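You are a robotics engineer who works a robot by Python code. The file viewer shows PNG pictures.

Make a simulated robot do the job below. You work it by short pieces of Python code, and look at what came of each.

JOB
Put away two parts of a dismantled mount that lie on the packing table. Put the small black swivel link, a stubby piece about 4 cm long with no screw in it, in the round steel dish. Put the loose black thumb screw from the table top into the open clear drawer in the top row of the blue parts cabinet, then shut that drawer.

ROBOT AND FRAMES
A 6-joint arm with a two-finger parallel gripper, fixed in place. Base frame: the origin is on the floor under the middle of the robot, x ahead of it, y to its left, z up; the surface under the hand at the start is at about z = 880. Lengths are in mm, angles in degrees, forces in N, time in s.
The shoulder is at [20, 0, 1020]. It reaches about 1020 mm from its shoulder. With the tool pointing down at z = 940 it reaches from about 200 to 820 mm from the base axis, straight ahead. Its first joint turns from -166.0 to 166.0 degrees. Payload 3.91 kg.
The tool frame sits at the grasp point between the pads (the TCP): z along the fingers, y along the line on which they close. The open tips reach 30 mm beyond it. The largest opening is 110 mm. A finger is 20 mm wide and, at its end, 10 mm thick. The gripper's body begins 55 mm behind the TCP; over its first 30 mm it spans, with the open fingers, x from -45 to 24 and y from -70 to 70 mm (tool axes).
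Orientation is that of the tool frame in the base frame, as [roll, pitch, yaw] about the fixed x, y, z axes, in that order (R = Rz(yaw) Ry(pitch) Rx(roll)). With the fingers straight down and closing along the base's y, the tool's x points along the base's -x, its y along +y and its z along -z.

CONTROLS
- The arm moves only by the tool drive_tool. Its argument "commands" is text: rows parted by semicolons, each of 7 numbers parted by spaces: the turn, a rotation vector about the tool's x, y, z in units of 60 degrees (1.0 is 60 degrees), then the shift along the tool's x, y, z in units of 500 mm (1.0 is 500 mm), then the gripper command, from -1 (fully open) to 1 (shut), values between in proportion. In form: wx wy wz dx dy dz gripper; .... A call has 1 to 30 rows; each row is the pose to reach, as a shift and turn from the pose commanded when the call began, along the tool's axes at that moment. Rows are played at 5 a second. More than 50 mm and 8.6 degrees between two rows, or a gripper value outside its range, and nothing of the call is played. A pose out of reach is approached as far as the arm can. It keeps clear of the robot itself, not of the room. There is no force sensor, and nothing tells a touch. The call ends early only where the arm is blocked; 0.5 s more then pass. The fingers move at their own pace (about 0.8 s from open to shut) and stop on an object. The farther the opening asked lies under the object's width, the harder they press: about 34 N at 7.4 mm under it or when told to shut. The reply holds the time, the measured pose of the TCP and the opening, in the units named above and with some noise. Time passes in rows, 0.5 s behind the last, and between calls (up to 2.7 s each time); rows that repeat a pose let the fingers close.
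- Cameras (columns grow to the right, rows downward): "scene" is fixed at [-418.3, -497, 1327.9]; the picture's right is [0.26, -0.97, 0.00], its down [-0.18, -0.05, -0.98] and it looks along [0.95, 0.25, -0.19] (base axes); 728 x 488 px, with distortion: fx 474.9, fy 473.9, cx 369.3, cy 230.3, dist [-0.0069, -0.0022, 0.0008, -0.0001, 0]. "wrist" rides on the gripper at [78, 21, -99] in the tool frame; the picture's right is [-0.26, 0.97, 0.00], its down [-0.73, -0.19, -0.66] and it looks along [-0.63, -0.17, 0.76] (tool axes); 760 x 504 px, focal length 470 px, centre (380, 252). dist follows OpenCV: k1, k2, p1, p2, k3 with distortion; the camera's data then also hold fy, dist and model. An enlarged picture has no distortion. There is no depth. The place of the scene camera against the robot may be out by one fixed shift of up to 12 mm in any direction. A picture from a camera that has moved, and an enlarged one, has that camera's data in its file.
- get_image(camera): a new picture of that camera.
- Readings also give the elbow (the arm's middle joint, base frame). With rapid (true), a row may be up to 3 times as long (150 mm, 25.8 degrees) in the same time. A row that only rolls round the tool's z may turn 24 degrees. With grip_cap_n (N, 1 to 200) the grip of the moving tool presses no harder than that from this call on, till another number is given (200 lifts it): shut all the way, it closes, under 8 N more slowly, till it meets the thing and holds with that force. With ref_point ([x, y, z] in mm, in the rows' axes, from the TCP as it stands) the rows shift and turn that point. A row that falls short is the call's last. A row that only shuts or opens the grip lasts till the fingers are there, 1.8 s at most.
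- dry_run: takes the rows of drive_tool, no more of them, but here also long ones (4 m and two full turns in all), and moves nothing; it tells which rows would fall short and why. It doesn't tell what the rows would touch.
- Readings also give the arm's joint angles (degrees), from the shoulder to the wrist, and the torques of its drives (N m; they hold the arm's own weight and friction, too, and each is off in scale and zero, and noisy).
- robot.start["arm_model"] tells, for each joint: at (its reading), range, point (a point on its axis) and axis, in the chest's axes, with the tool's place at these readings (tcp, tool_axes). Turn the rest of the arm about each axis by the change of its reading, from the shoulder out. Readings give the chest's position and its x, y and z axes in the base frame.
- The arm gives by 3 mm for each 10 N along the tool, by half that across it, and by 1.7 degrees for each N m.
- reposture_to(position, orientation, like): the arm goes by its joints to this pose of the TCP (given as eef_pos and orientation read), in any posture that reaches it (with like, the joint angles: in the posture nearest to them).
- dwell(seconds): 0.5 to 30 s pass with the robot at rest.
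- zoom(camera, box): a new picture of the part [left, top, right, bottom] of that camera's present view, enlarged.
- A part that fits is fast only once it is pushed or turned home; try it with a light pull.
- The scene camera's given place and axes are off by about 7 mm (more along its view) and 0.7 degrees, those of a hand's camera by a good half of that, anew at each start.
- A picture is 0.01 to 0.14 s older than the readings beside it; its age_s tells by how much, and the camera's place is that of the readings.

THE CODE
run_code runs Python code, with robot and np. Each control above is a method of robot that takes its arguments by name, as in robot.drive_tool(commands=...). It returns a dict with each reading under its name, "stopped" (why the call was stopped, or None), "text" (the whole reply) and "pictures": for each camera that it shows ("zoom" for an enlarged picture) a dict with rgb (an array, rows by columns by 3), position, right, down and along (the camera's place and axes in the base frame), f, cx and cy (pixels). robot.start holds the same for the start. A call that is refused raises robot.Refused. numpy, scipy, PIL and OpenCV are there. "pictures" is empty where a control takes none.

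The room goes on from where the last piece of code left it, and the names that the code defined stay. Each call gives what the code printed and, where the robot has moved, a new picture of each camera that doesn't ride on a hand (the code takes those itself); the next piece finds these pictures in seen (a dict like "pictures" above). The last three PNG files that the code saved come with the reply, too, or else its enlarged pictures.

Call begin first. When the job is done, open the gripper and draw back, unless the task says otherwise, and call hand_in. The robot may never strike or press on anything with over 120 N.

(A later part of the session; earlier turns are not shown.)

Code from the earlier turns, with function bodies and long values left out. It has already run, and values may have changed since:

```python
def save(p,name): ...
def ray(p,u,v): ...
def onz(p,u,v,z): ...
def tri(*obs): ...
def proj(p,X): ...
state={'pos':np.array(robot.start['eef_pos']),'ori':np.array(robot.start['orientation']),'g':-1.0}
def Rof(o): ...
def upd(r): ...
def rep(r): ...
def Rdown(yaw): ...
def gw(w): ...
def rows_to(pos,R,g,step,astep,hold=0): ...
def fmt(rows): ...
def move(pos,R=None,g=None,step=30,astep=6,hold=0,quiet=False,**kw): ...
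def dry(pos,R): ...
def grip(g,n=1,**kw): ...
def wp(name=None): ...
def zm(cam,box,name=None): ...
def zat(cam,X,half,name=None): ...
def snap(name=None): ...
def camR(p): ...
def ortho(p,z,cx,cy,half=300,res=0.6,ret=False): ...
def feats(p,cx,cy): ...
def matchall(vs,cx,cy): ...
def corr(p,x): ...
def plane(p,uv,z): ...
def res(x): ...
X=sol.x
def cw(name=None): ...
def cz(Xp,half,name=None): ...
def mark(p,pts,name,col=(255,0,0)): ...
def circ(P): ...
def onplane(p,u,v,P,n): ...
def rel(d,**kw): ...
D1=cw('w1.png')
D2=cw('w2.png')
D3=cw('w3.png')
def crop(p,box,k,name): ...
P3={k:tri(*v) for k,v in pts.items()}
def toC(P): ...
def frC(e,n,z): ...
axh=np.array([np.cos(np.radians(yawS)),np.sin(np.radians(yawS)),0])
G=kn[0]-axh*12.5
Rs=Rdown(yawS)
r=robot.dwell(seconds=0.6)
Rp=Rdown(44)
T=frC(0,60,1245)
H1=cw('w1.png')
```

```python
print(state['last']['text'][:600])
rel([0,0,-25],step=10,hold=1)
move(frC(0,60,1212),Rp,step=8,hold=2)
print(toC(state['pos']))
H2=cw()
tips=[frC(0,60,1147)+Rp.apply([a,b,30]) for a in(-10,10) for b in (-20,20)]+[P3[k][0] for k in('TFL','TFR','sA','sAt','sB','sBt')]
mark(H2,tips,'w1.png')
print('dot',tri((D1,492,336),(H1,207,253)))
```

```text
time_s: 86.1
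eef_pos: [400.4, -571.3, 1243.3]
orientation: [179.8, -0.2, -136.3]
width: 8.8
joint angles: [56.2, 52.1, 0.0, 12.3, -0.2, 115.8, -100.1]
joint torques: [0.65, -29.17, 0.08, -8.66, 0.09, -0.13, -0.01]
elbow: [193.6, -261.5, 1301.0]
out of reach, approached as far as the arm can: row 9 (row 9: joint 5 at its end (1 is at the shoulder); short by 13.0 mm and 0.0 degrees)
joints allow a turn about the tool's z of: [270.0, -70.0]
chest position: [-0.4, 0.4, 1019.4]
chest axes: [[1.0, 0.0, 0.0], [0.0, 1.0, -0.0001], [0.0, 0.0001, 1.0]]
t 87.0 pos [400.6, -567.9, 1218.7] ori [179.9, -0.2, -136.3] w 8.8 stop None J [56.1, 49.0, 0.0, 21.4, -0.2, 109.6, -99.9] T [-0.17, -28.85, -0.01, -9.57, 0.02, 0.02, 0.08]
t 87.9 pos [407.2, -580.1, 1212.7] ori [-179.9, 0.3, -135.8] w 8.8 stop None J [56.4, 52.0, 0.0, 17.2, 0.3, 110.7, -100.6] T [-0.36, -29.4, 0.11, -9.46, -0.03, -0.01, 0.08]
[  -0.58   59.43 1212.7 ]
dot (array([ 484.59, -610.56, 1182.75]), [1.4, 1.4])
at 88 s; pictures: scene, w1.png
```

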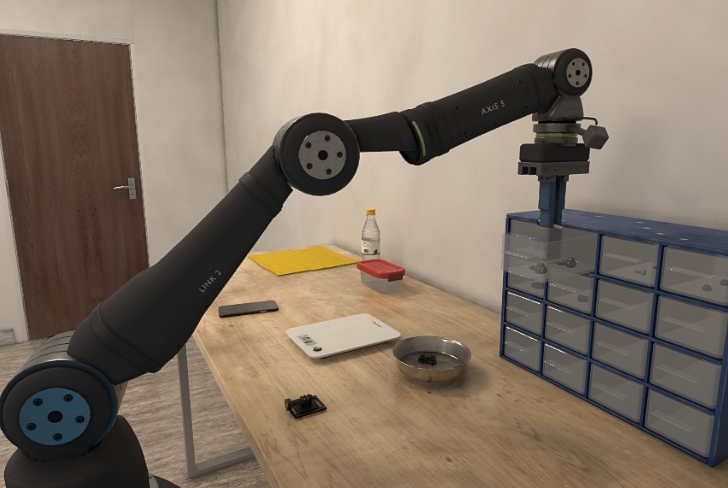

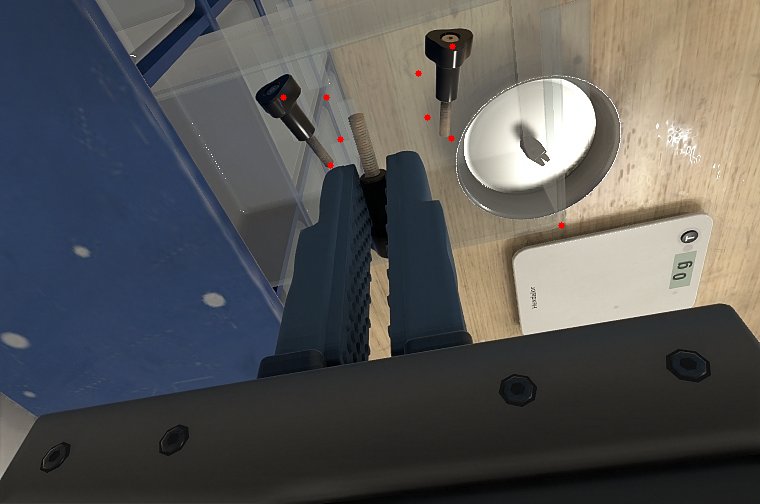

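```python
move(frC(0,59,1175),Rp,step=8,hold=1)
move(frC(0,59,1155),Rp,step=5,hold=1)
print(toC(state['pos']))
H3=cw('w1.png')
zm('scene',[500,190,620,300],'z1.png')
```

```text
t 89.3 pos [406.7, -580.3, 1174.3] ori [-179.9, -0.2, -135.8] w 8.8 stop None J [56.3, 49.9, 0.0, 26.4, -0.2, 103.7, -100.6] T [-0.06, -28.79, 0.0, -9.83, 0.03, -0.06, 0.07]
t 90.6 pos [408.0, -579.2, 1157.0] ori [-179.9, -0.2, -136.3] w 8.8 stop None J [56.2, 49.2, 0.0, 30.3, -0.2, 100.4, -99.9] T [0.44, -28.05, -0.03, -9.72, 0.03, -0.13, 0.06]
[   0.62   59.52 1157.  ]
at 91 s; pictures: scene, w1.png, z1.png
```

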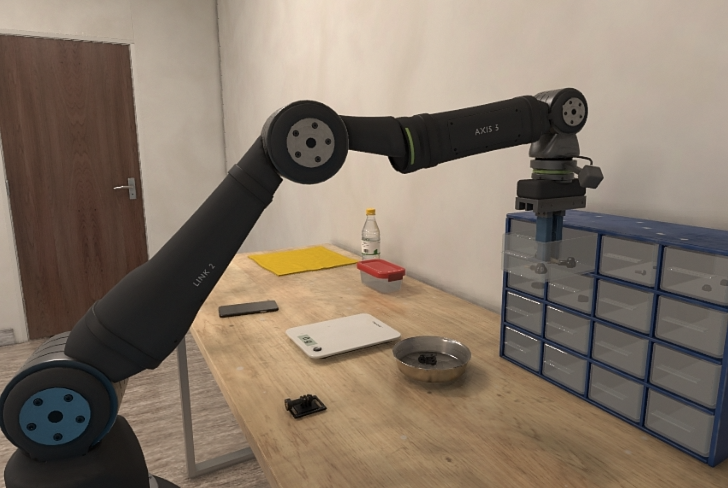

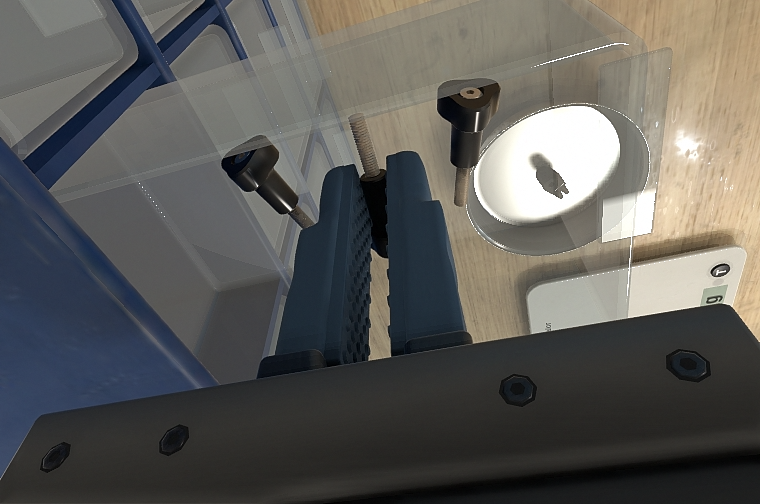

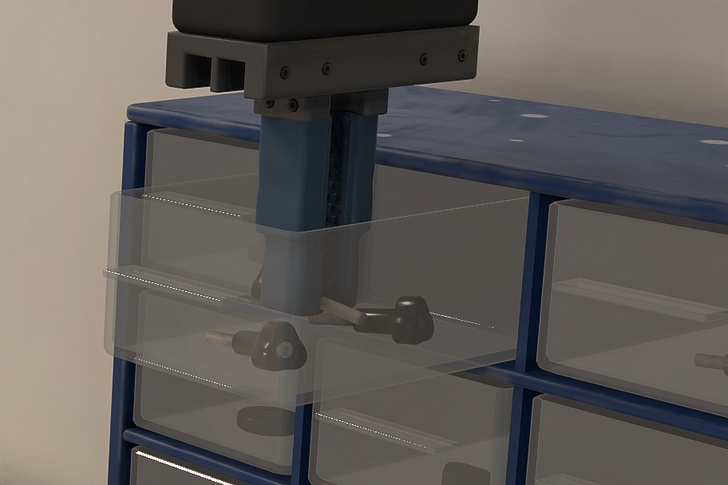

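```python
print(toC(tri((H3,459,204),(H2,444,135),(H1,414,109),(D1,444,165),(D2,476,209),(D3,400,188))[0]), toC(tri((H3,470,93),(H2,451,39),(H1,412,18))[0]))
for i in range(6):
    z0=state['pos'][2]
    r=rel([0,0,-2.5],hold=1)
    if r['joint torques'][1]>-26.0 or state['pos'][2]<1144.5: break
H4=cw('w1.png')
zm('scene',[510,235,600,295],'z1.png')
```

```text
[  21.2    85.92 1116.78] [ -21.58   93.97 1124.29]
t 91.2 pos [408.8, -578.9, 1152.4] ori [-180.0, -0.2, -136.3] w 8.8 stop None J [56.1, 49.2, 0.0, 30.6, -0.2, 100.1, -99.9] T [0.1, -28.31, 0.17, -10.06, -0.01, -0.08, 0.09]
t 91.7 pos [408.9, -579.0, 1151.9] ori [-180.0, -0.2, -136.3] w 8.8 stop None J [56.1, 49.2, 0.0, 31.0, -0.2, 99.8, -99.9] T [0.01, -29.11, -0.01, -9.69, 0.06, -0.05, 0.08]
t 92.3 pos [407.8, -580.3, 1148.7] ori [-180.0, -0.2, -136.3] w 8.8 stop None J [56.1, 49.2, 0.0, 31.3, -0.2, 99.4, -99.9] T [-0.42, -28.88, 0.06, -9.68, 0.07, -0.15, 0.04]
t 92.9 pos [409.1, -580.8, 1146.2] ori [-180.0, -0.2, -136.3] w 8.8 stop None J [56.1, 49.2, 0.0, 31.8, -0.2, 99.0, -99.9] T [-0.12, -28.82, -0.05, -9.61, 0.04, -0.08, 0.03]
t 93.4 pos [408.9, -580.6, 1142.3] ori [-180.0, -0.2, -136.3] w 8.8 stop None J [56.1, 49.0, 0.0, 32.4, -0.2, 98.5, -99.9] T [0.51, -28.43, 0.02, -10.43, 0.09, 0.0, 0.01]
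at 93 s; pictures: scene, w1.png, z1.png
```

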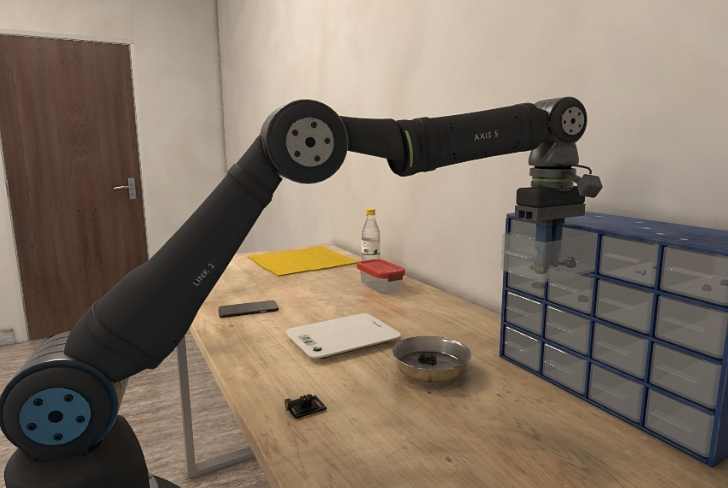

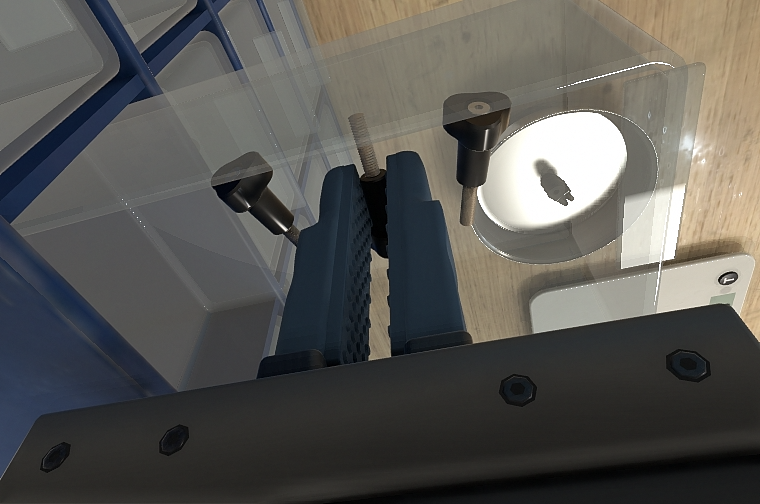

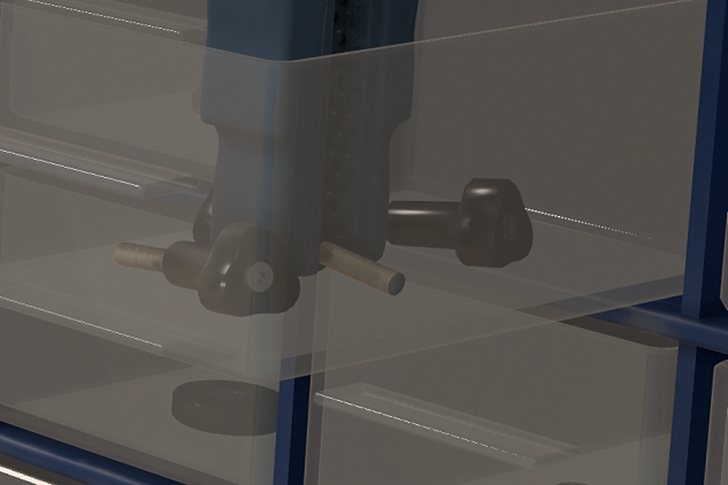

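```python
grip(gw(19),n=1)
r=robot.dwell(seconds=0.6);upd(r);rep(r)
H5=cw('w1.png')
move(frC(0,59,1170),Rp,step=5)
move(frC(0,62,1218),Rp,step=10,hold=1)
H6=cw('w2.png')
zm('scene',[495,210,615,300],'z1.png')
```

```text
t 94.0 pos [408.8, -580.6, 1142.4] ori [-180.0, -0.2, -136.3] w 18.7 stop None J [56.1, 49.0, 0.0, 32.4, -0.2, 98.5, -99.9] T [0.35, -28.49, 0.05, -9.7, 0.05, 0.01, 0.01]
t 94.6 pos [408.8, -580.6, 1142.4] ori [-180.0, -0.2, -136.3] w 18.7 stop None J [56.1, 49.0, 0.0, 32.4, -0.2, 98.5, -99.9] T [-0.14, -28.4, 0.09, -9.93, 0.01, -0.05, 0.01]
t 96.3 pos [407.3, -578.8, 1171.2] ori [-179.7, 0.2, -135.8] w 18.7 stop None J [56.3, 49.3, 0.0, 27.8, 0.3, 102.6, -100.4] T [0.12, -28.46, 0.38, -9.57, 0.06, 0.04, 0.02]
t 97.5 pos [405.5, -577.2, 1217.5] ori [179.8, 0.0, -136.3] w 18.7 stop None J [56.2, 52.0, 0.0, 16.4, -0.1, 111.9, -99.9] T [0.4, -28.51, 0.12, -9.25, -0.03, -0.04, 0.06]
at 98 s; pictures: scene, w1.png, w2.png, z1.png
```

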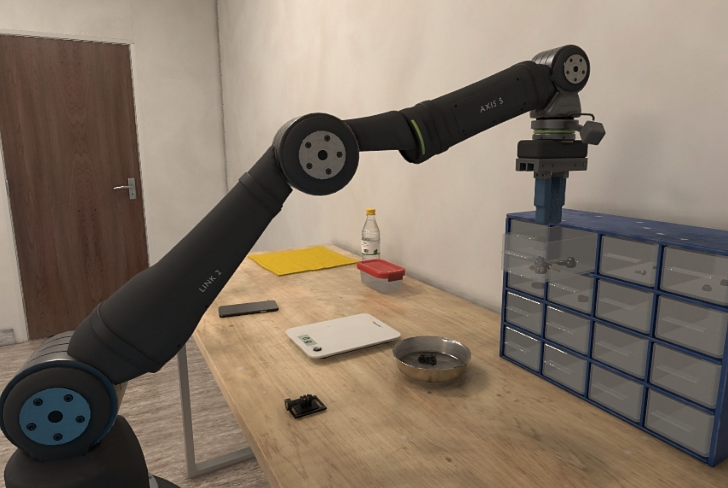

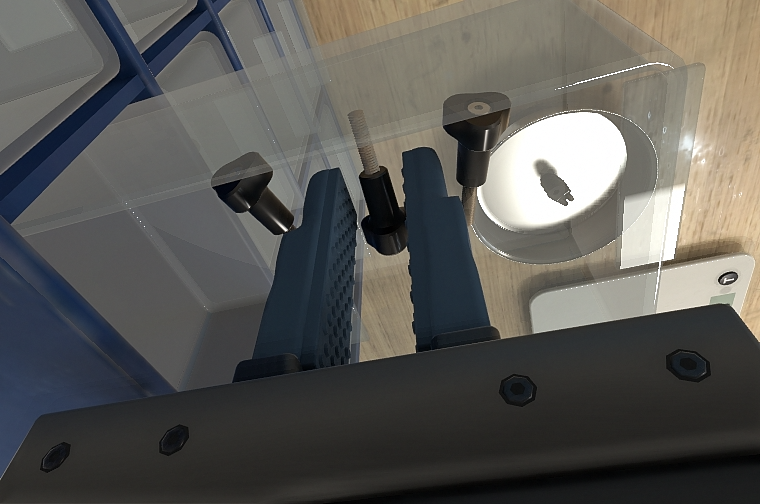

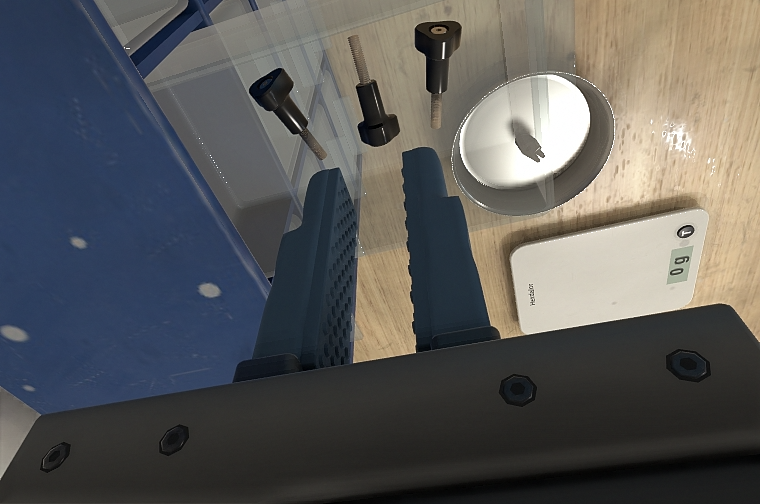

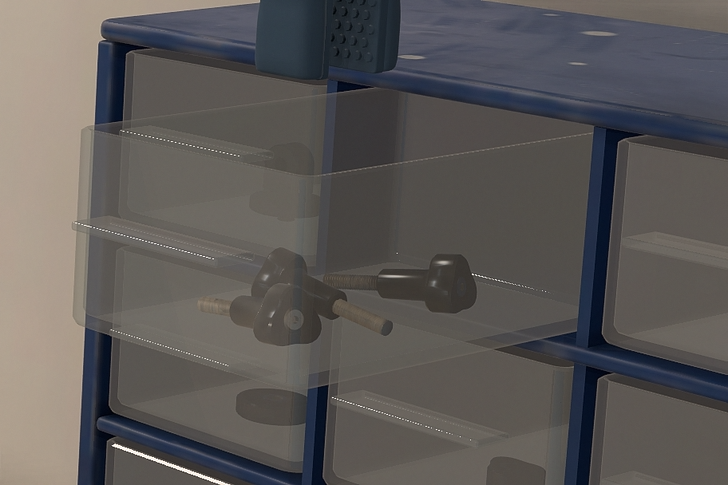

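```python
move(frC(0,75,1228),Rp,step=10)
move(frC(0,190,1235),Rp,step=25)
Rq=Rdown(-46)
move(frC(-2,190,1235),Rq,g=gw(16))
move(frC(-2,175,1163),Rq,step=12,hold=1)
print(toC(state['pos']))
K1=cw('w1.png')
zm('scene',[450,180,630,300],'z1.png')
print('closed handles',toC(tri((D1,282,298),(D2,236,252))[0]))
dry(frC(-2,24,1163),Rq)
```

```text
t 98.4 pos [397.8, -569.7, 1226.8] ori [179.7, -0.1, -135.9] w 18.7 stop None J [56.5, 49.7, 0.0, 19.0, -0.1, 111.6, -100.7] T [0.51, -28.65, 0.16, -9.26, 0.02, -0.09, 0.01]
t 99.8 pos [316.0, -485.1, 1237.4] ori [-179.8, -0.1, -135.8] w 18.7 stop None J [58.5, 27.6, 0.0, 52.9, -0.2, 99.3, -102.8] T [-0.16, -20.76, -0.17, -9.83, -0.03, -0.02, 0.04]
t 103.3 pos [315.9, -488.3, 1233.7] ori [-180.0, 0.0, 133.8] w 15.9 stop None J [58.8, 28.0, 0.0, 52.9, 0.0, 99.1, -12.6] T [0.09, -20.72, 0.13, -9.84, 0.08, 0.1, -0.07]
t 105.2 pos [325.8, -497.2, 1163.2] ori [180.0, 0.0, 134.0] w 15.9 stop None J [58.4, 29.9, 0.0, 60.2, 0.0, 89.8, -12.4] T [-0.34, -20.97, -0.09, -9.45, 0.06, -0.07, 0.07]
[  -1.45  175.61 1163.2 ]
closed handles [-116.89   15.06 1141.17]
every row is in reach
at 105 s; pictures: scene, w1.png, z1.png
```

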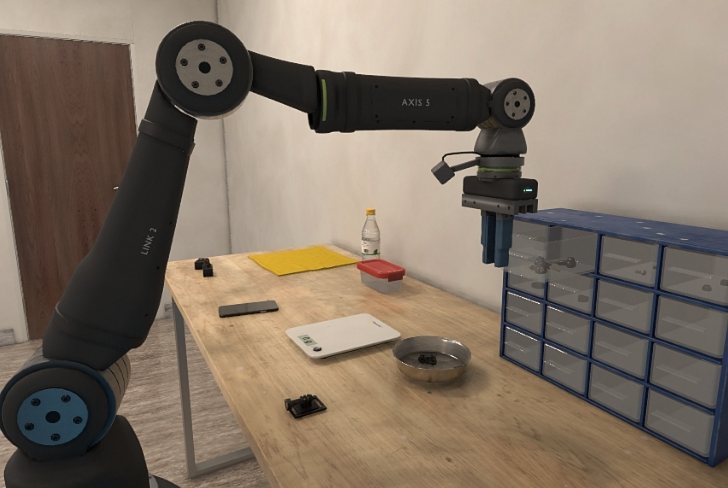

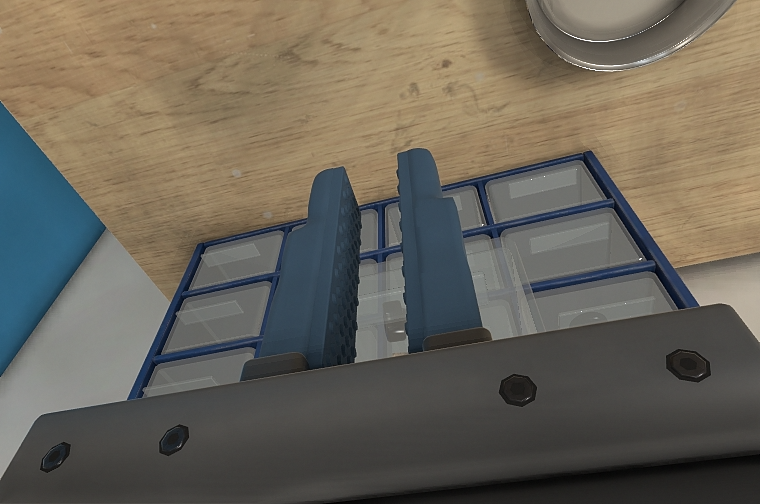

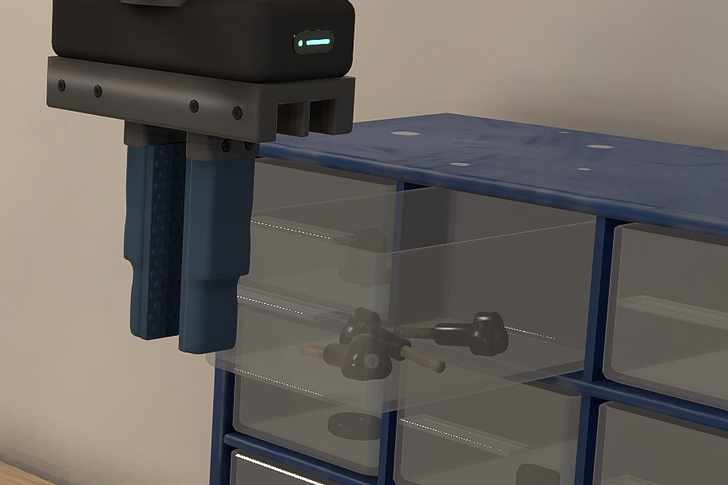

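```python
def push(n,step=4):
    r=move(frC(-2,n,1159),Rq,step=step,hold=1,quiet=True)
    print(toC(state['pos']),r['orientation'],r['joint torques'],r['stopped']); return r
for n_ in (152,140,125,105):
    r=push(n_)
    if abs(r['joint torques'][5])>2.5 or r['stopped']: break
K2=cw('w1.png')
zm('scene',[480,190,630,290],'z1.png')
```

```text
[  -2.9   152.11 1159.  ] [180.0, 0.0, 134.0] [-0.19, -23.37, 0.22, -9.43, 0.06, -0.04, 0.05] None
[  -1.    139.98 1158.  ] [180.0, 0.0, 134.0] [0.3, -23.42, 0.12, -9.75, 0.08, 0.0, 0.05] None
[  -1.35  126.82 1159.6 ] [180.0, 0.0, 134.0] [-0.14, -24.56, 0.05, -9.99, 0.03, -0.06, 0.03] None
[  -3.06  102.6  1160.5 ] [180.0, 0.0, 134.0] [-0.07, -26.35, -0.07, -9.43, 0.05, -0.08, 0.07] None
at 111 s; pictures: scene, w1.png, z1.png
```

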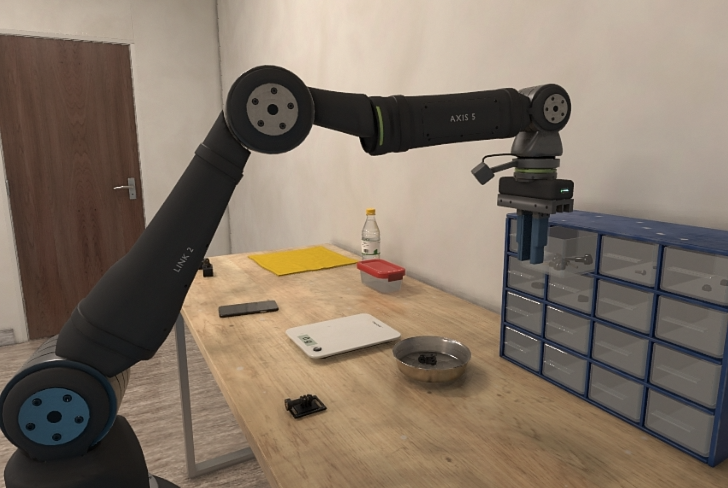

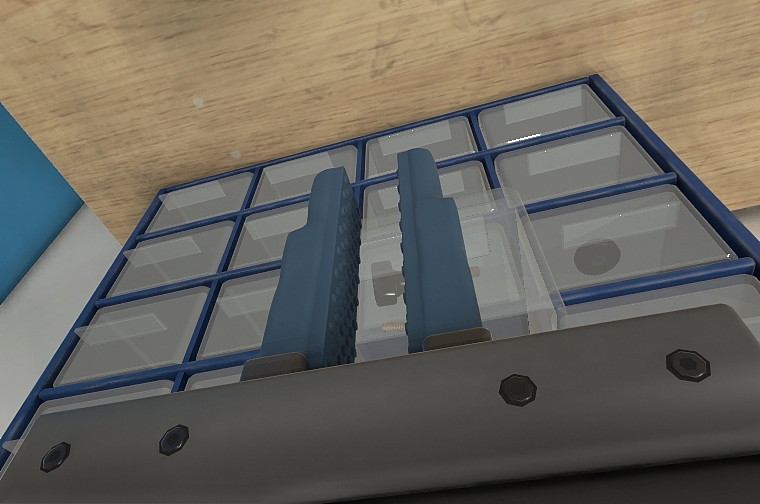

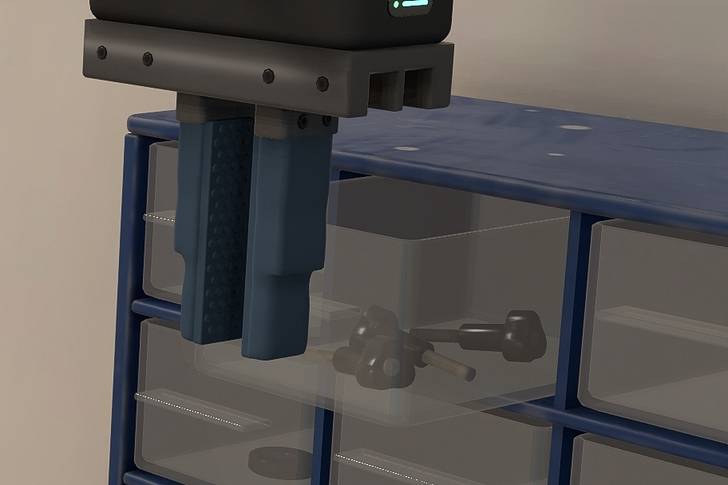

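```python
for n_ in (80,58,45,37):
    r=push(n_)
    if abs(r['joint torques'][5])>1.5 or r['stopped']: break
print(r['joint angles'])
K3=cw('w1.png')
zm('scene',[500,200,620,290],'z1.png')
```

```text
[  -1.7    80.42 1156.8 ] [180.0, -0.1, 134.0] [-0.32, -27.23, -0.03, -9.82, 0.11, 0.07, 0.11] None
[  -1.46   57.37 1158.2 ] [180.0, 0.0, 134.0] [-0.13, -28.68, 0.05, -9.82, 0.04, 0.0, 0.03] None
[  -2.27   46.32 1160.6 ] [180.0, 0.0, 134.0] [0.36, -28.79, 0.13, -9.9, 0.05, 0.07, 0.05] None
[  -2.17   35.93 1158.9 ] [180.0, 0.0, 134.0] [-0.33, -30.61, 0.12, -9.43, 0.04, -0.09, 0.06] None
[56.1, 55.0, 0.0, 19.4, 0.0, 105.6, -10.1]
at 116 s; pictures: scene, w1.png, z1.png
```

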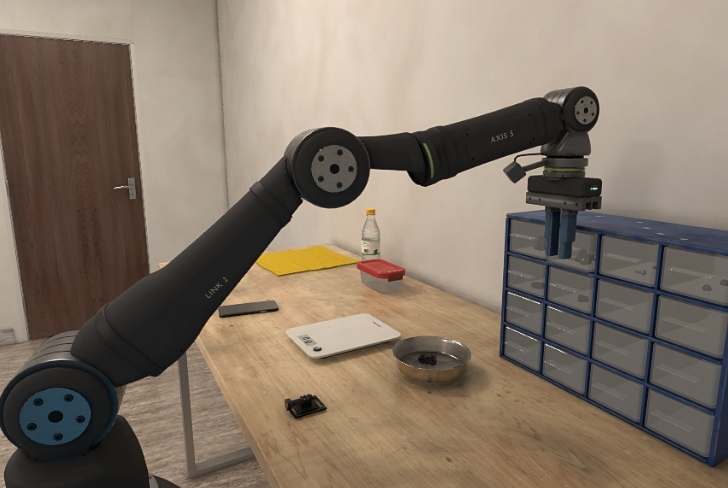

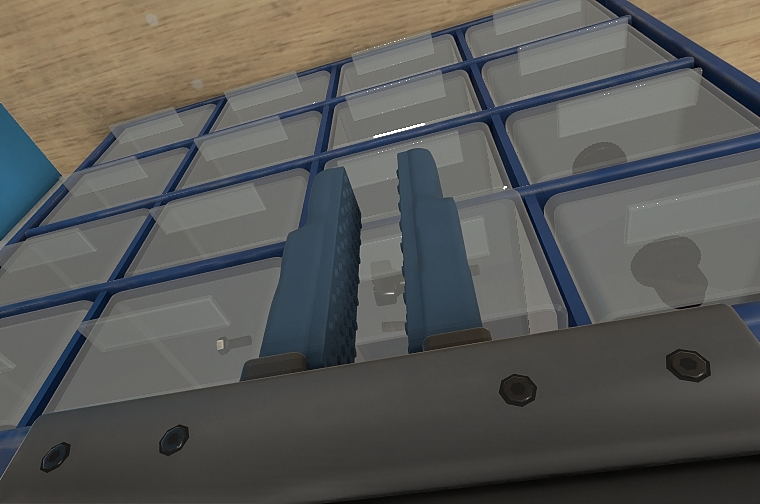

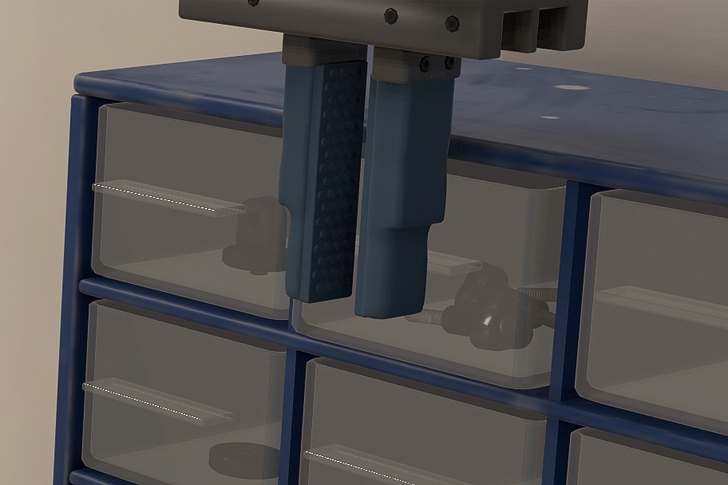

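```python
for i in range(10):
    r=robot.drive_tool(commands=fmt([[0,0,0,-2/500,0,0,state['g']]]*2));upd(r)
    print(toC(state['pos']),r['orientation'],r['joint torques'],r['stopped'],'reach' in r['text'])
    if abs(r['joint torques'][5])>0.7 or r['stopped'] or toC(state['pos'])[1]<19: break
K4=cw('w1.png')
zm('scene',[500,200,620,290],'z1.png')
```

```text
[  -2.54   33.09 1158.4 ] [180.0, 0.0, 134.0] [-0.37, -30.66, -0.15, -9.71, 0.08, 0.01, 0.05] None False
[  -2.27   33.52 1159.8 ] [180.0, 0.0, 134.0] [0.19, -30.11, 0.09, -9.97, 0.05, 0.06, 0.07] None False
[  -0.94   30.01 1160.1 ] [180.0, 0.0, 134.0] [0.07, -30.66, 0.06, -9.76, 0.02, 0.04, 0.01] None False
[  -1.54   28.23 1159.8 ] [180.0, 0.0, 134.0] [0.09, -31.23, 0.47, -9.81, 0.02, 0.1, 0.06] None False
[  -2.65   27.08 1159.2 ] [180.0, -0.1, 134.0] [0.78, -30.59, 0.1, -10.14, -0.11, -0.9, 0.05] None False
at 119 s; pictures: scene, w1.png, z1.png
```

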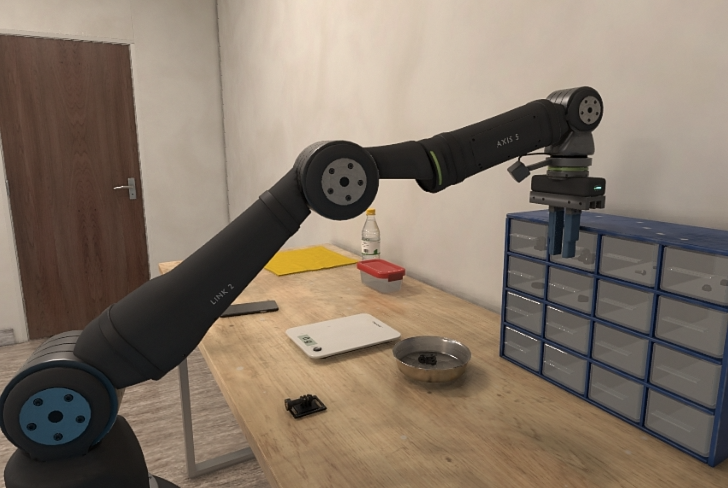

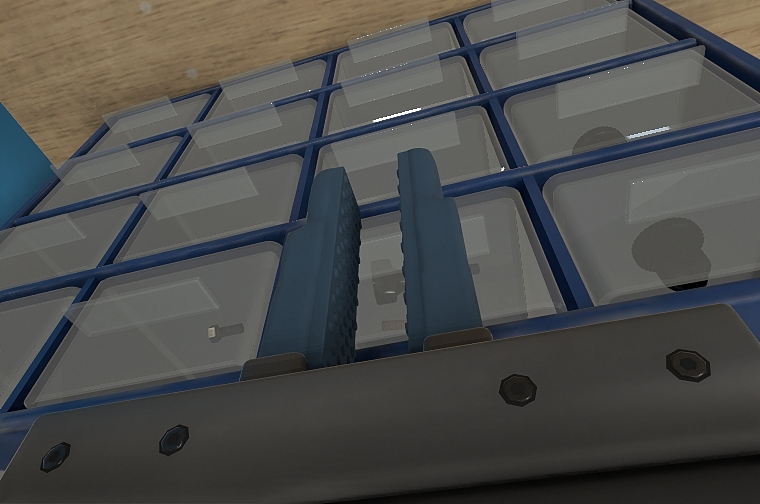

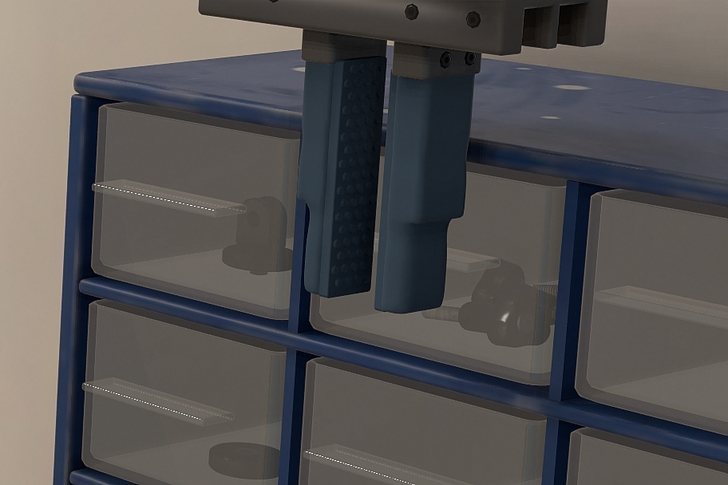

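```python
move(frC(-2,60,1160),Rq,step=8)
move(frC(-2,150,1200),Rq,step=20)
move(frC(-2,150,1270),Rq,step=20,g=-1,hold=3)
F1=cw('w1.png')
move([330,-300,1250],Rdown(-30),step=25,hold=1)
zm('scene',[495,205,665,318],'z1.png')
zm('scene',[260,300,490,454],'z2.png')
F2=cw()
```

```text
t 120.0 pos [406.7, -581.8, 1160.2] ori [180.0, 0.1, 134.0] w 15.9 stop None J [56.4, 49.5, 0.0, 29.1, 0.0, 101.3, -10.4] T [0.22, -28.48, 0.06, -9.96, 0.05, -0.03, 0.0]
t 121.4 pos [342.3, -514.7, 1198.6] ori [180.0, 0.1, 134.0] w 15.9 stop None J [57.9, 33.4, 0.0, 49.9, 0.0, 96.6, -11.9] T [-0.03, -23.26, 0.2, -10.04, -0.06, 0.07, 0.03]
t 122.9 pos [344.1, -514.5, 1270.1] ori [180.0, 0.1, 134.0] w 109.9 stop None J [57.8, 35.4, 0.0, 36.4, 0.0, 108.0, -11.8] T [-0.3, -23.21, -0.15, -9.18, 0.04, -0.01, 0.07]
t 125.1 pos [327.9, -300.2, 1251.4] ori [-179.6, 0.0, 150.0] w 109.9 stop None J [44.1, 8.1, 0.0, 75.4, -0.3, 96.4, -14.1] T [0.5, -11.6, -0.06, -9.9, 0.1, 0.05, -0.01]
at 125 s; pictures: scene, w1.png, z1.png, z2.png
```

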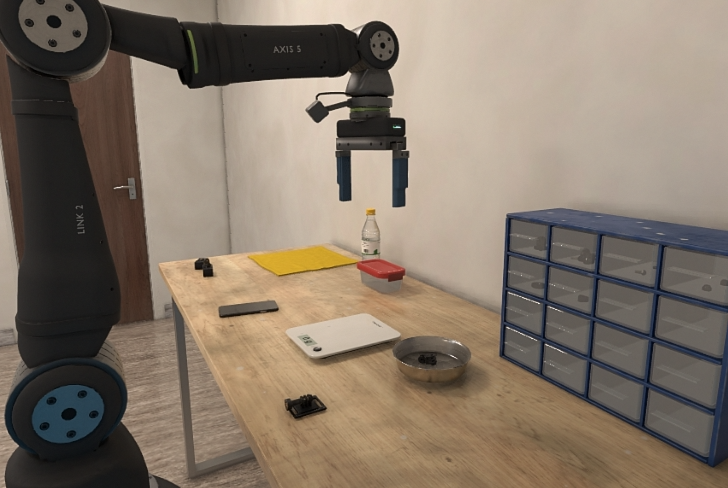

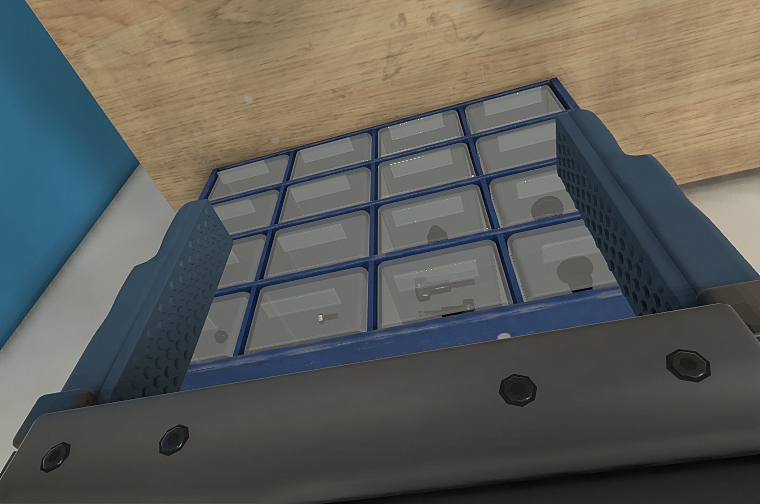

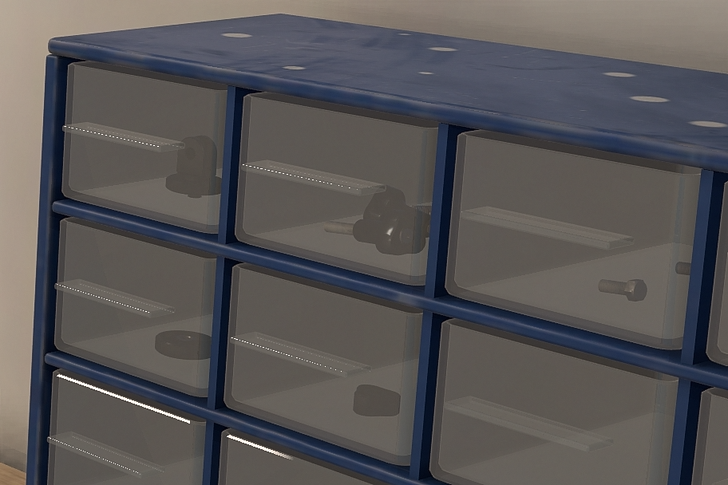

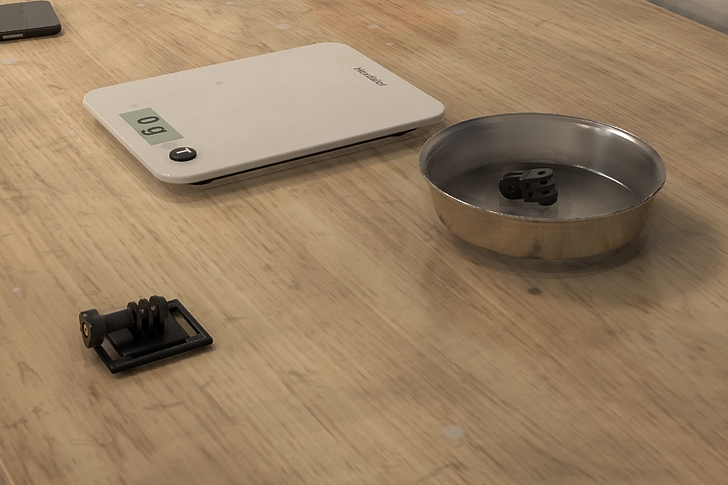

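Request:
hand_in()

```text
Handed in.
```

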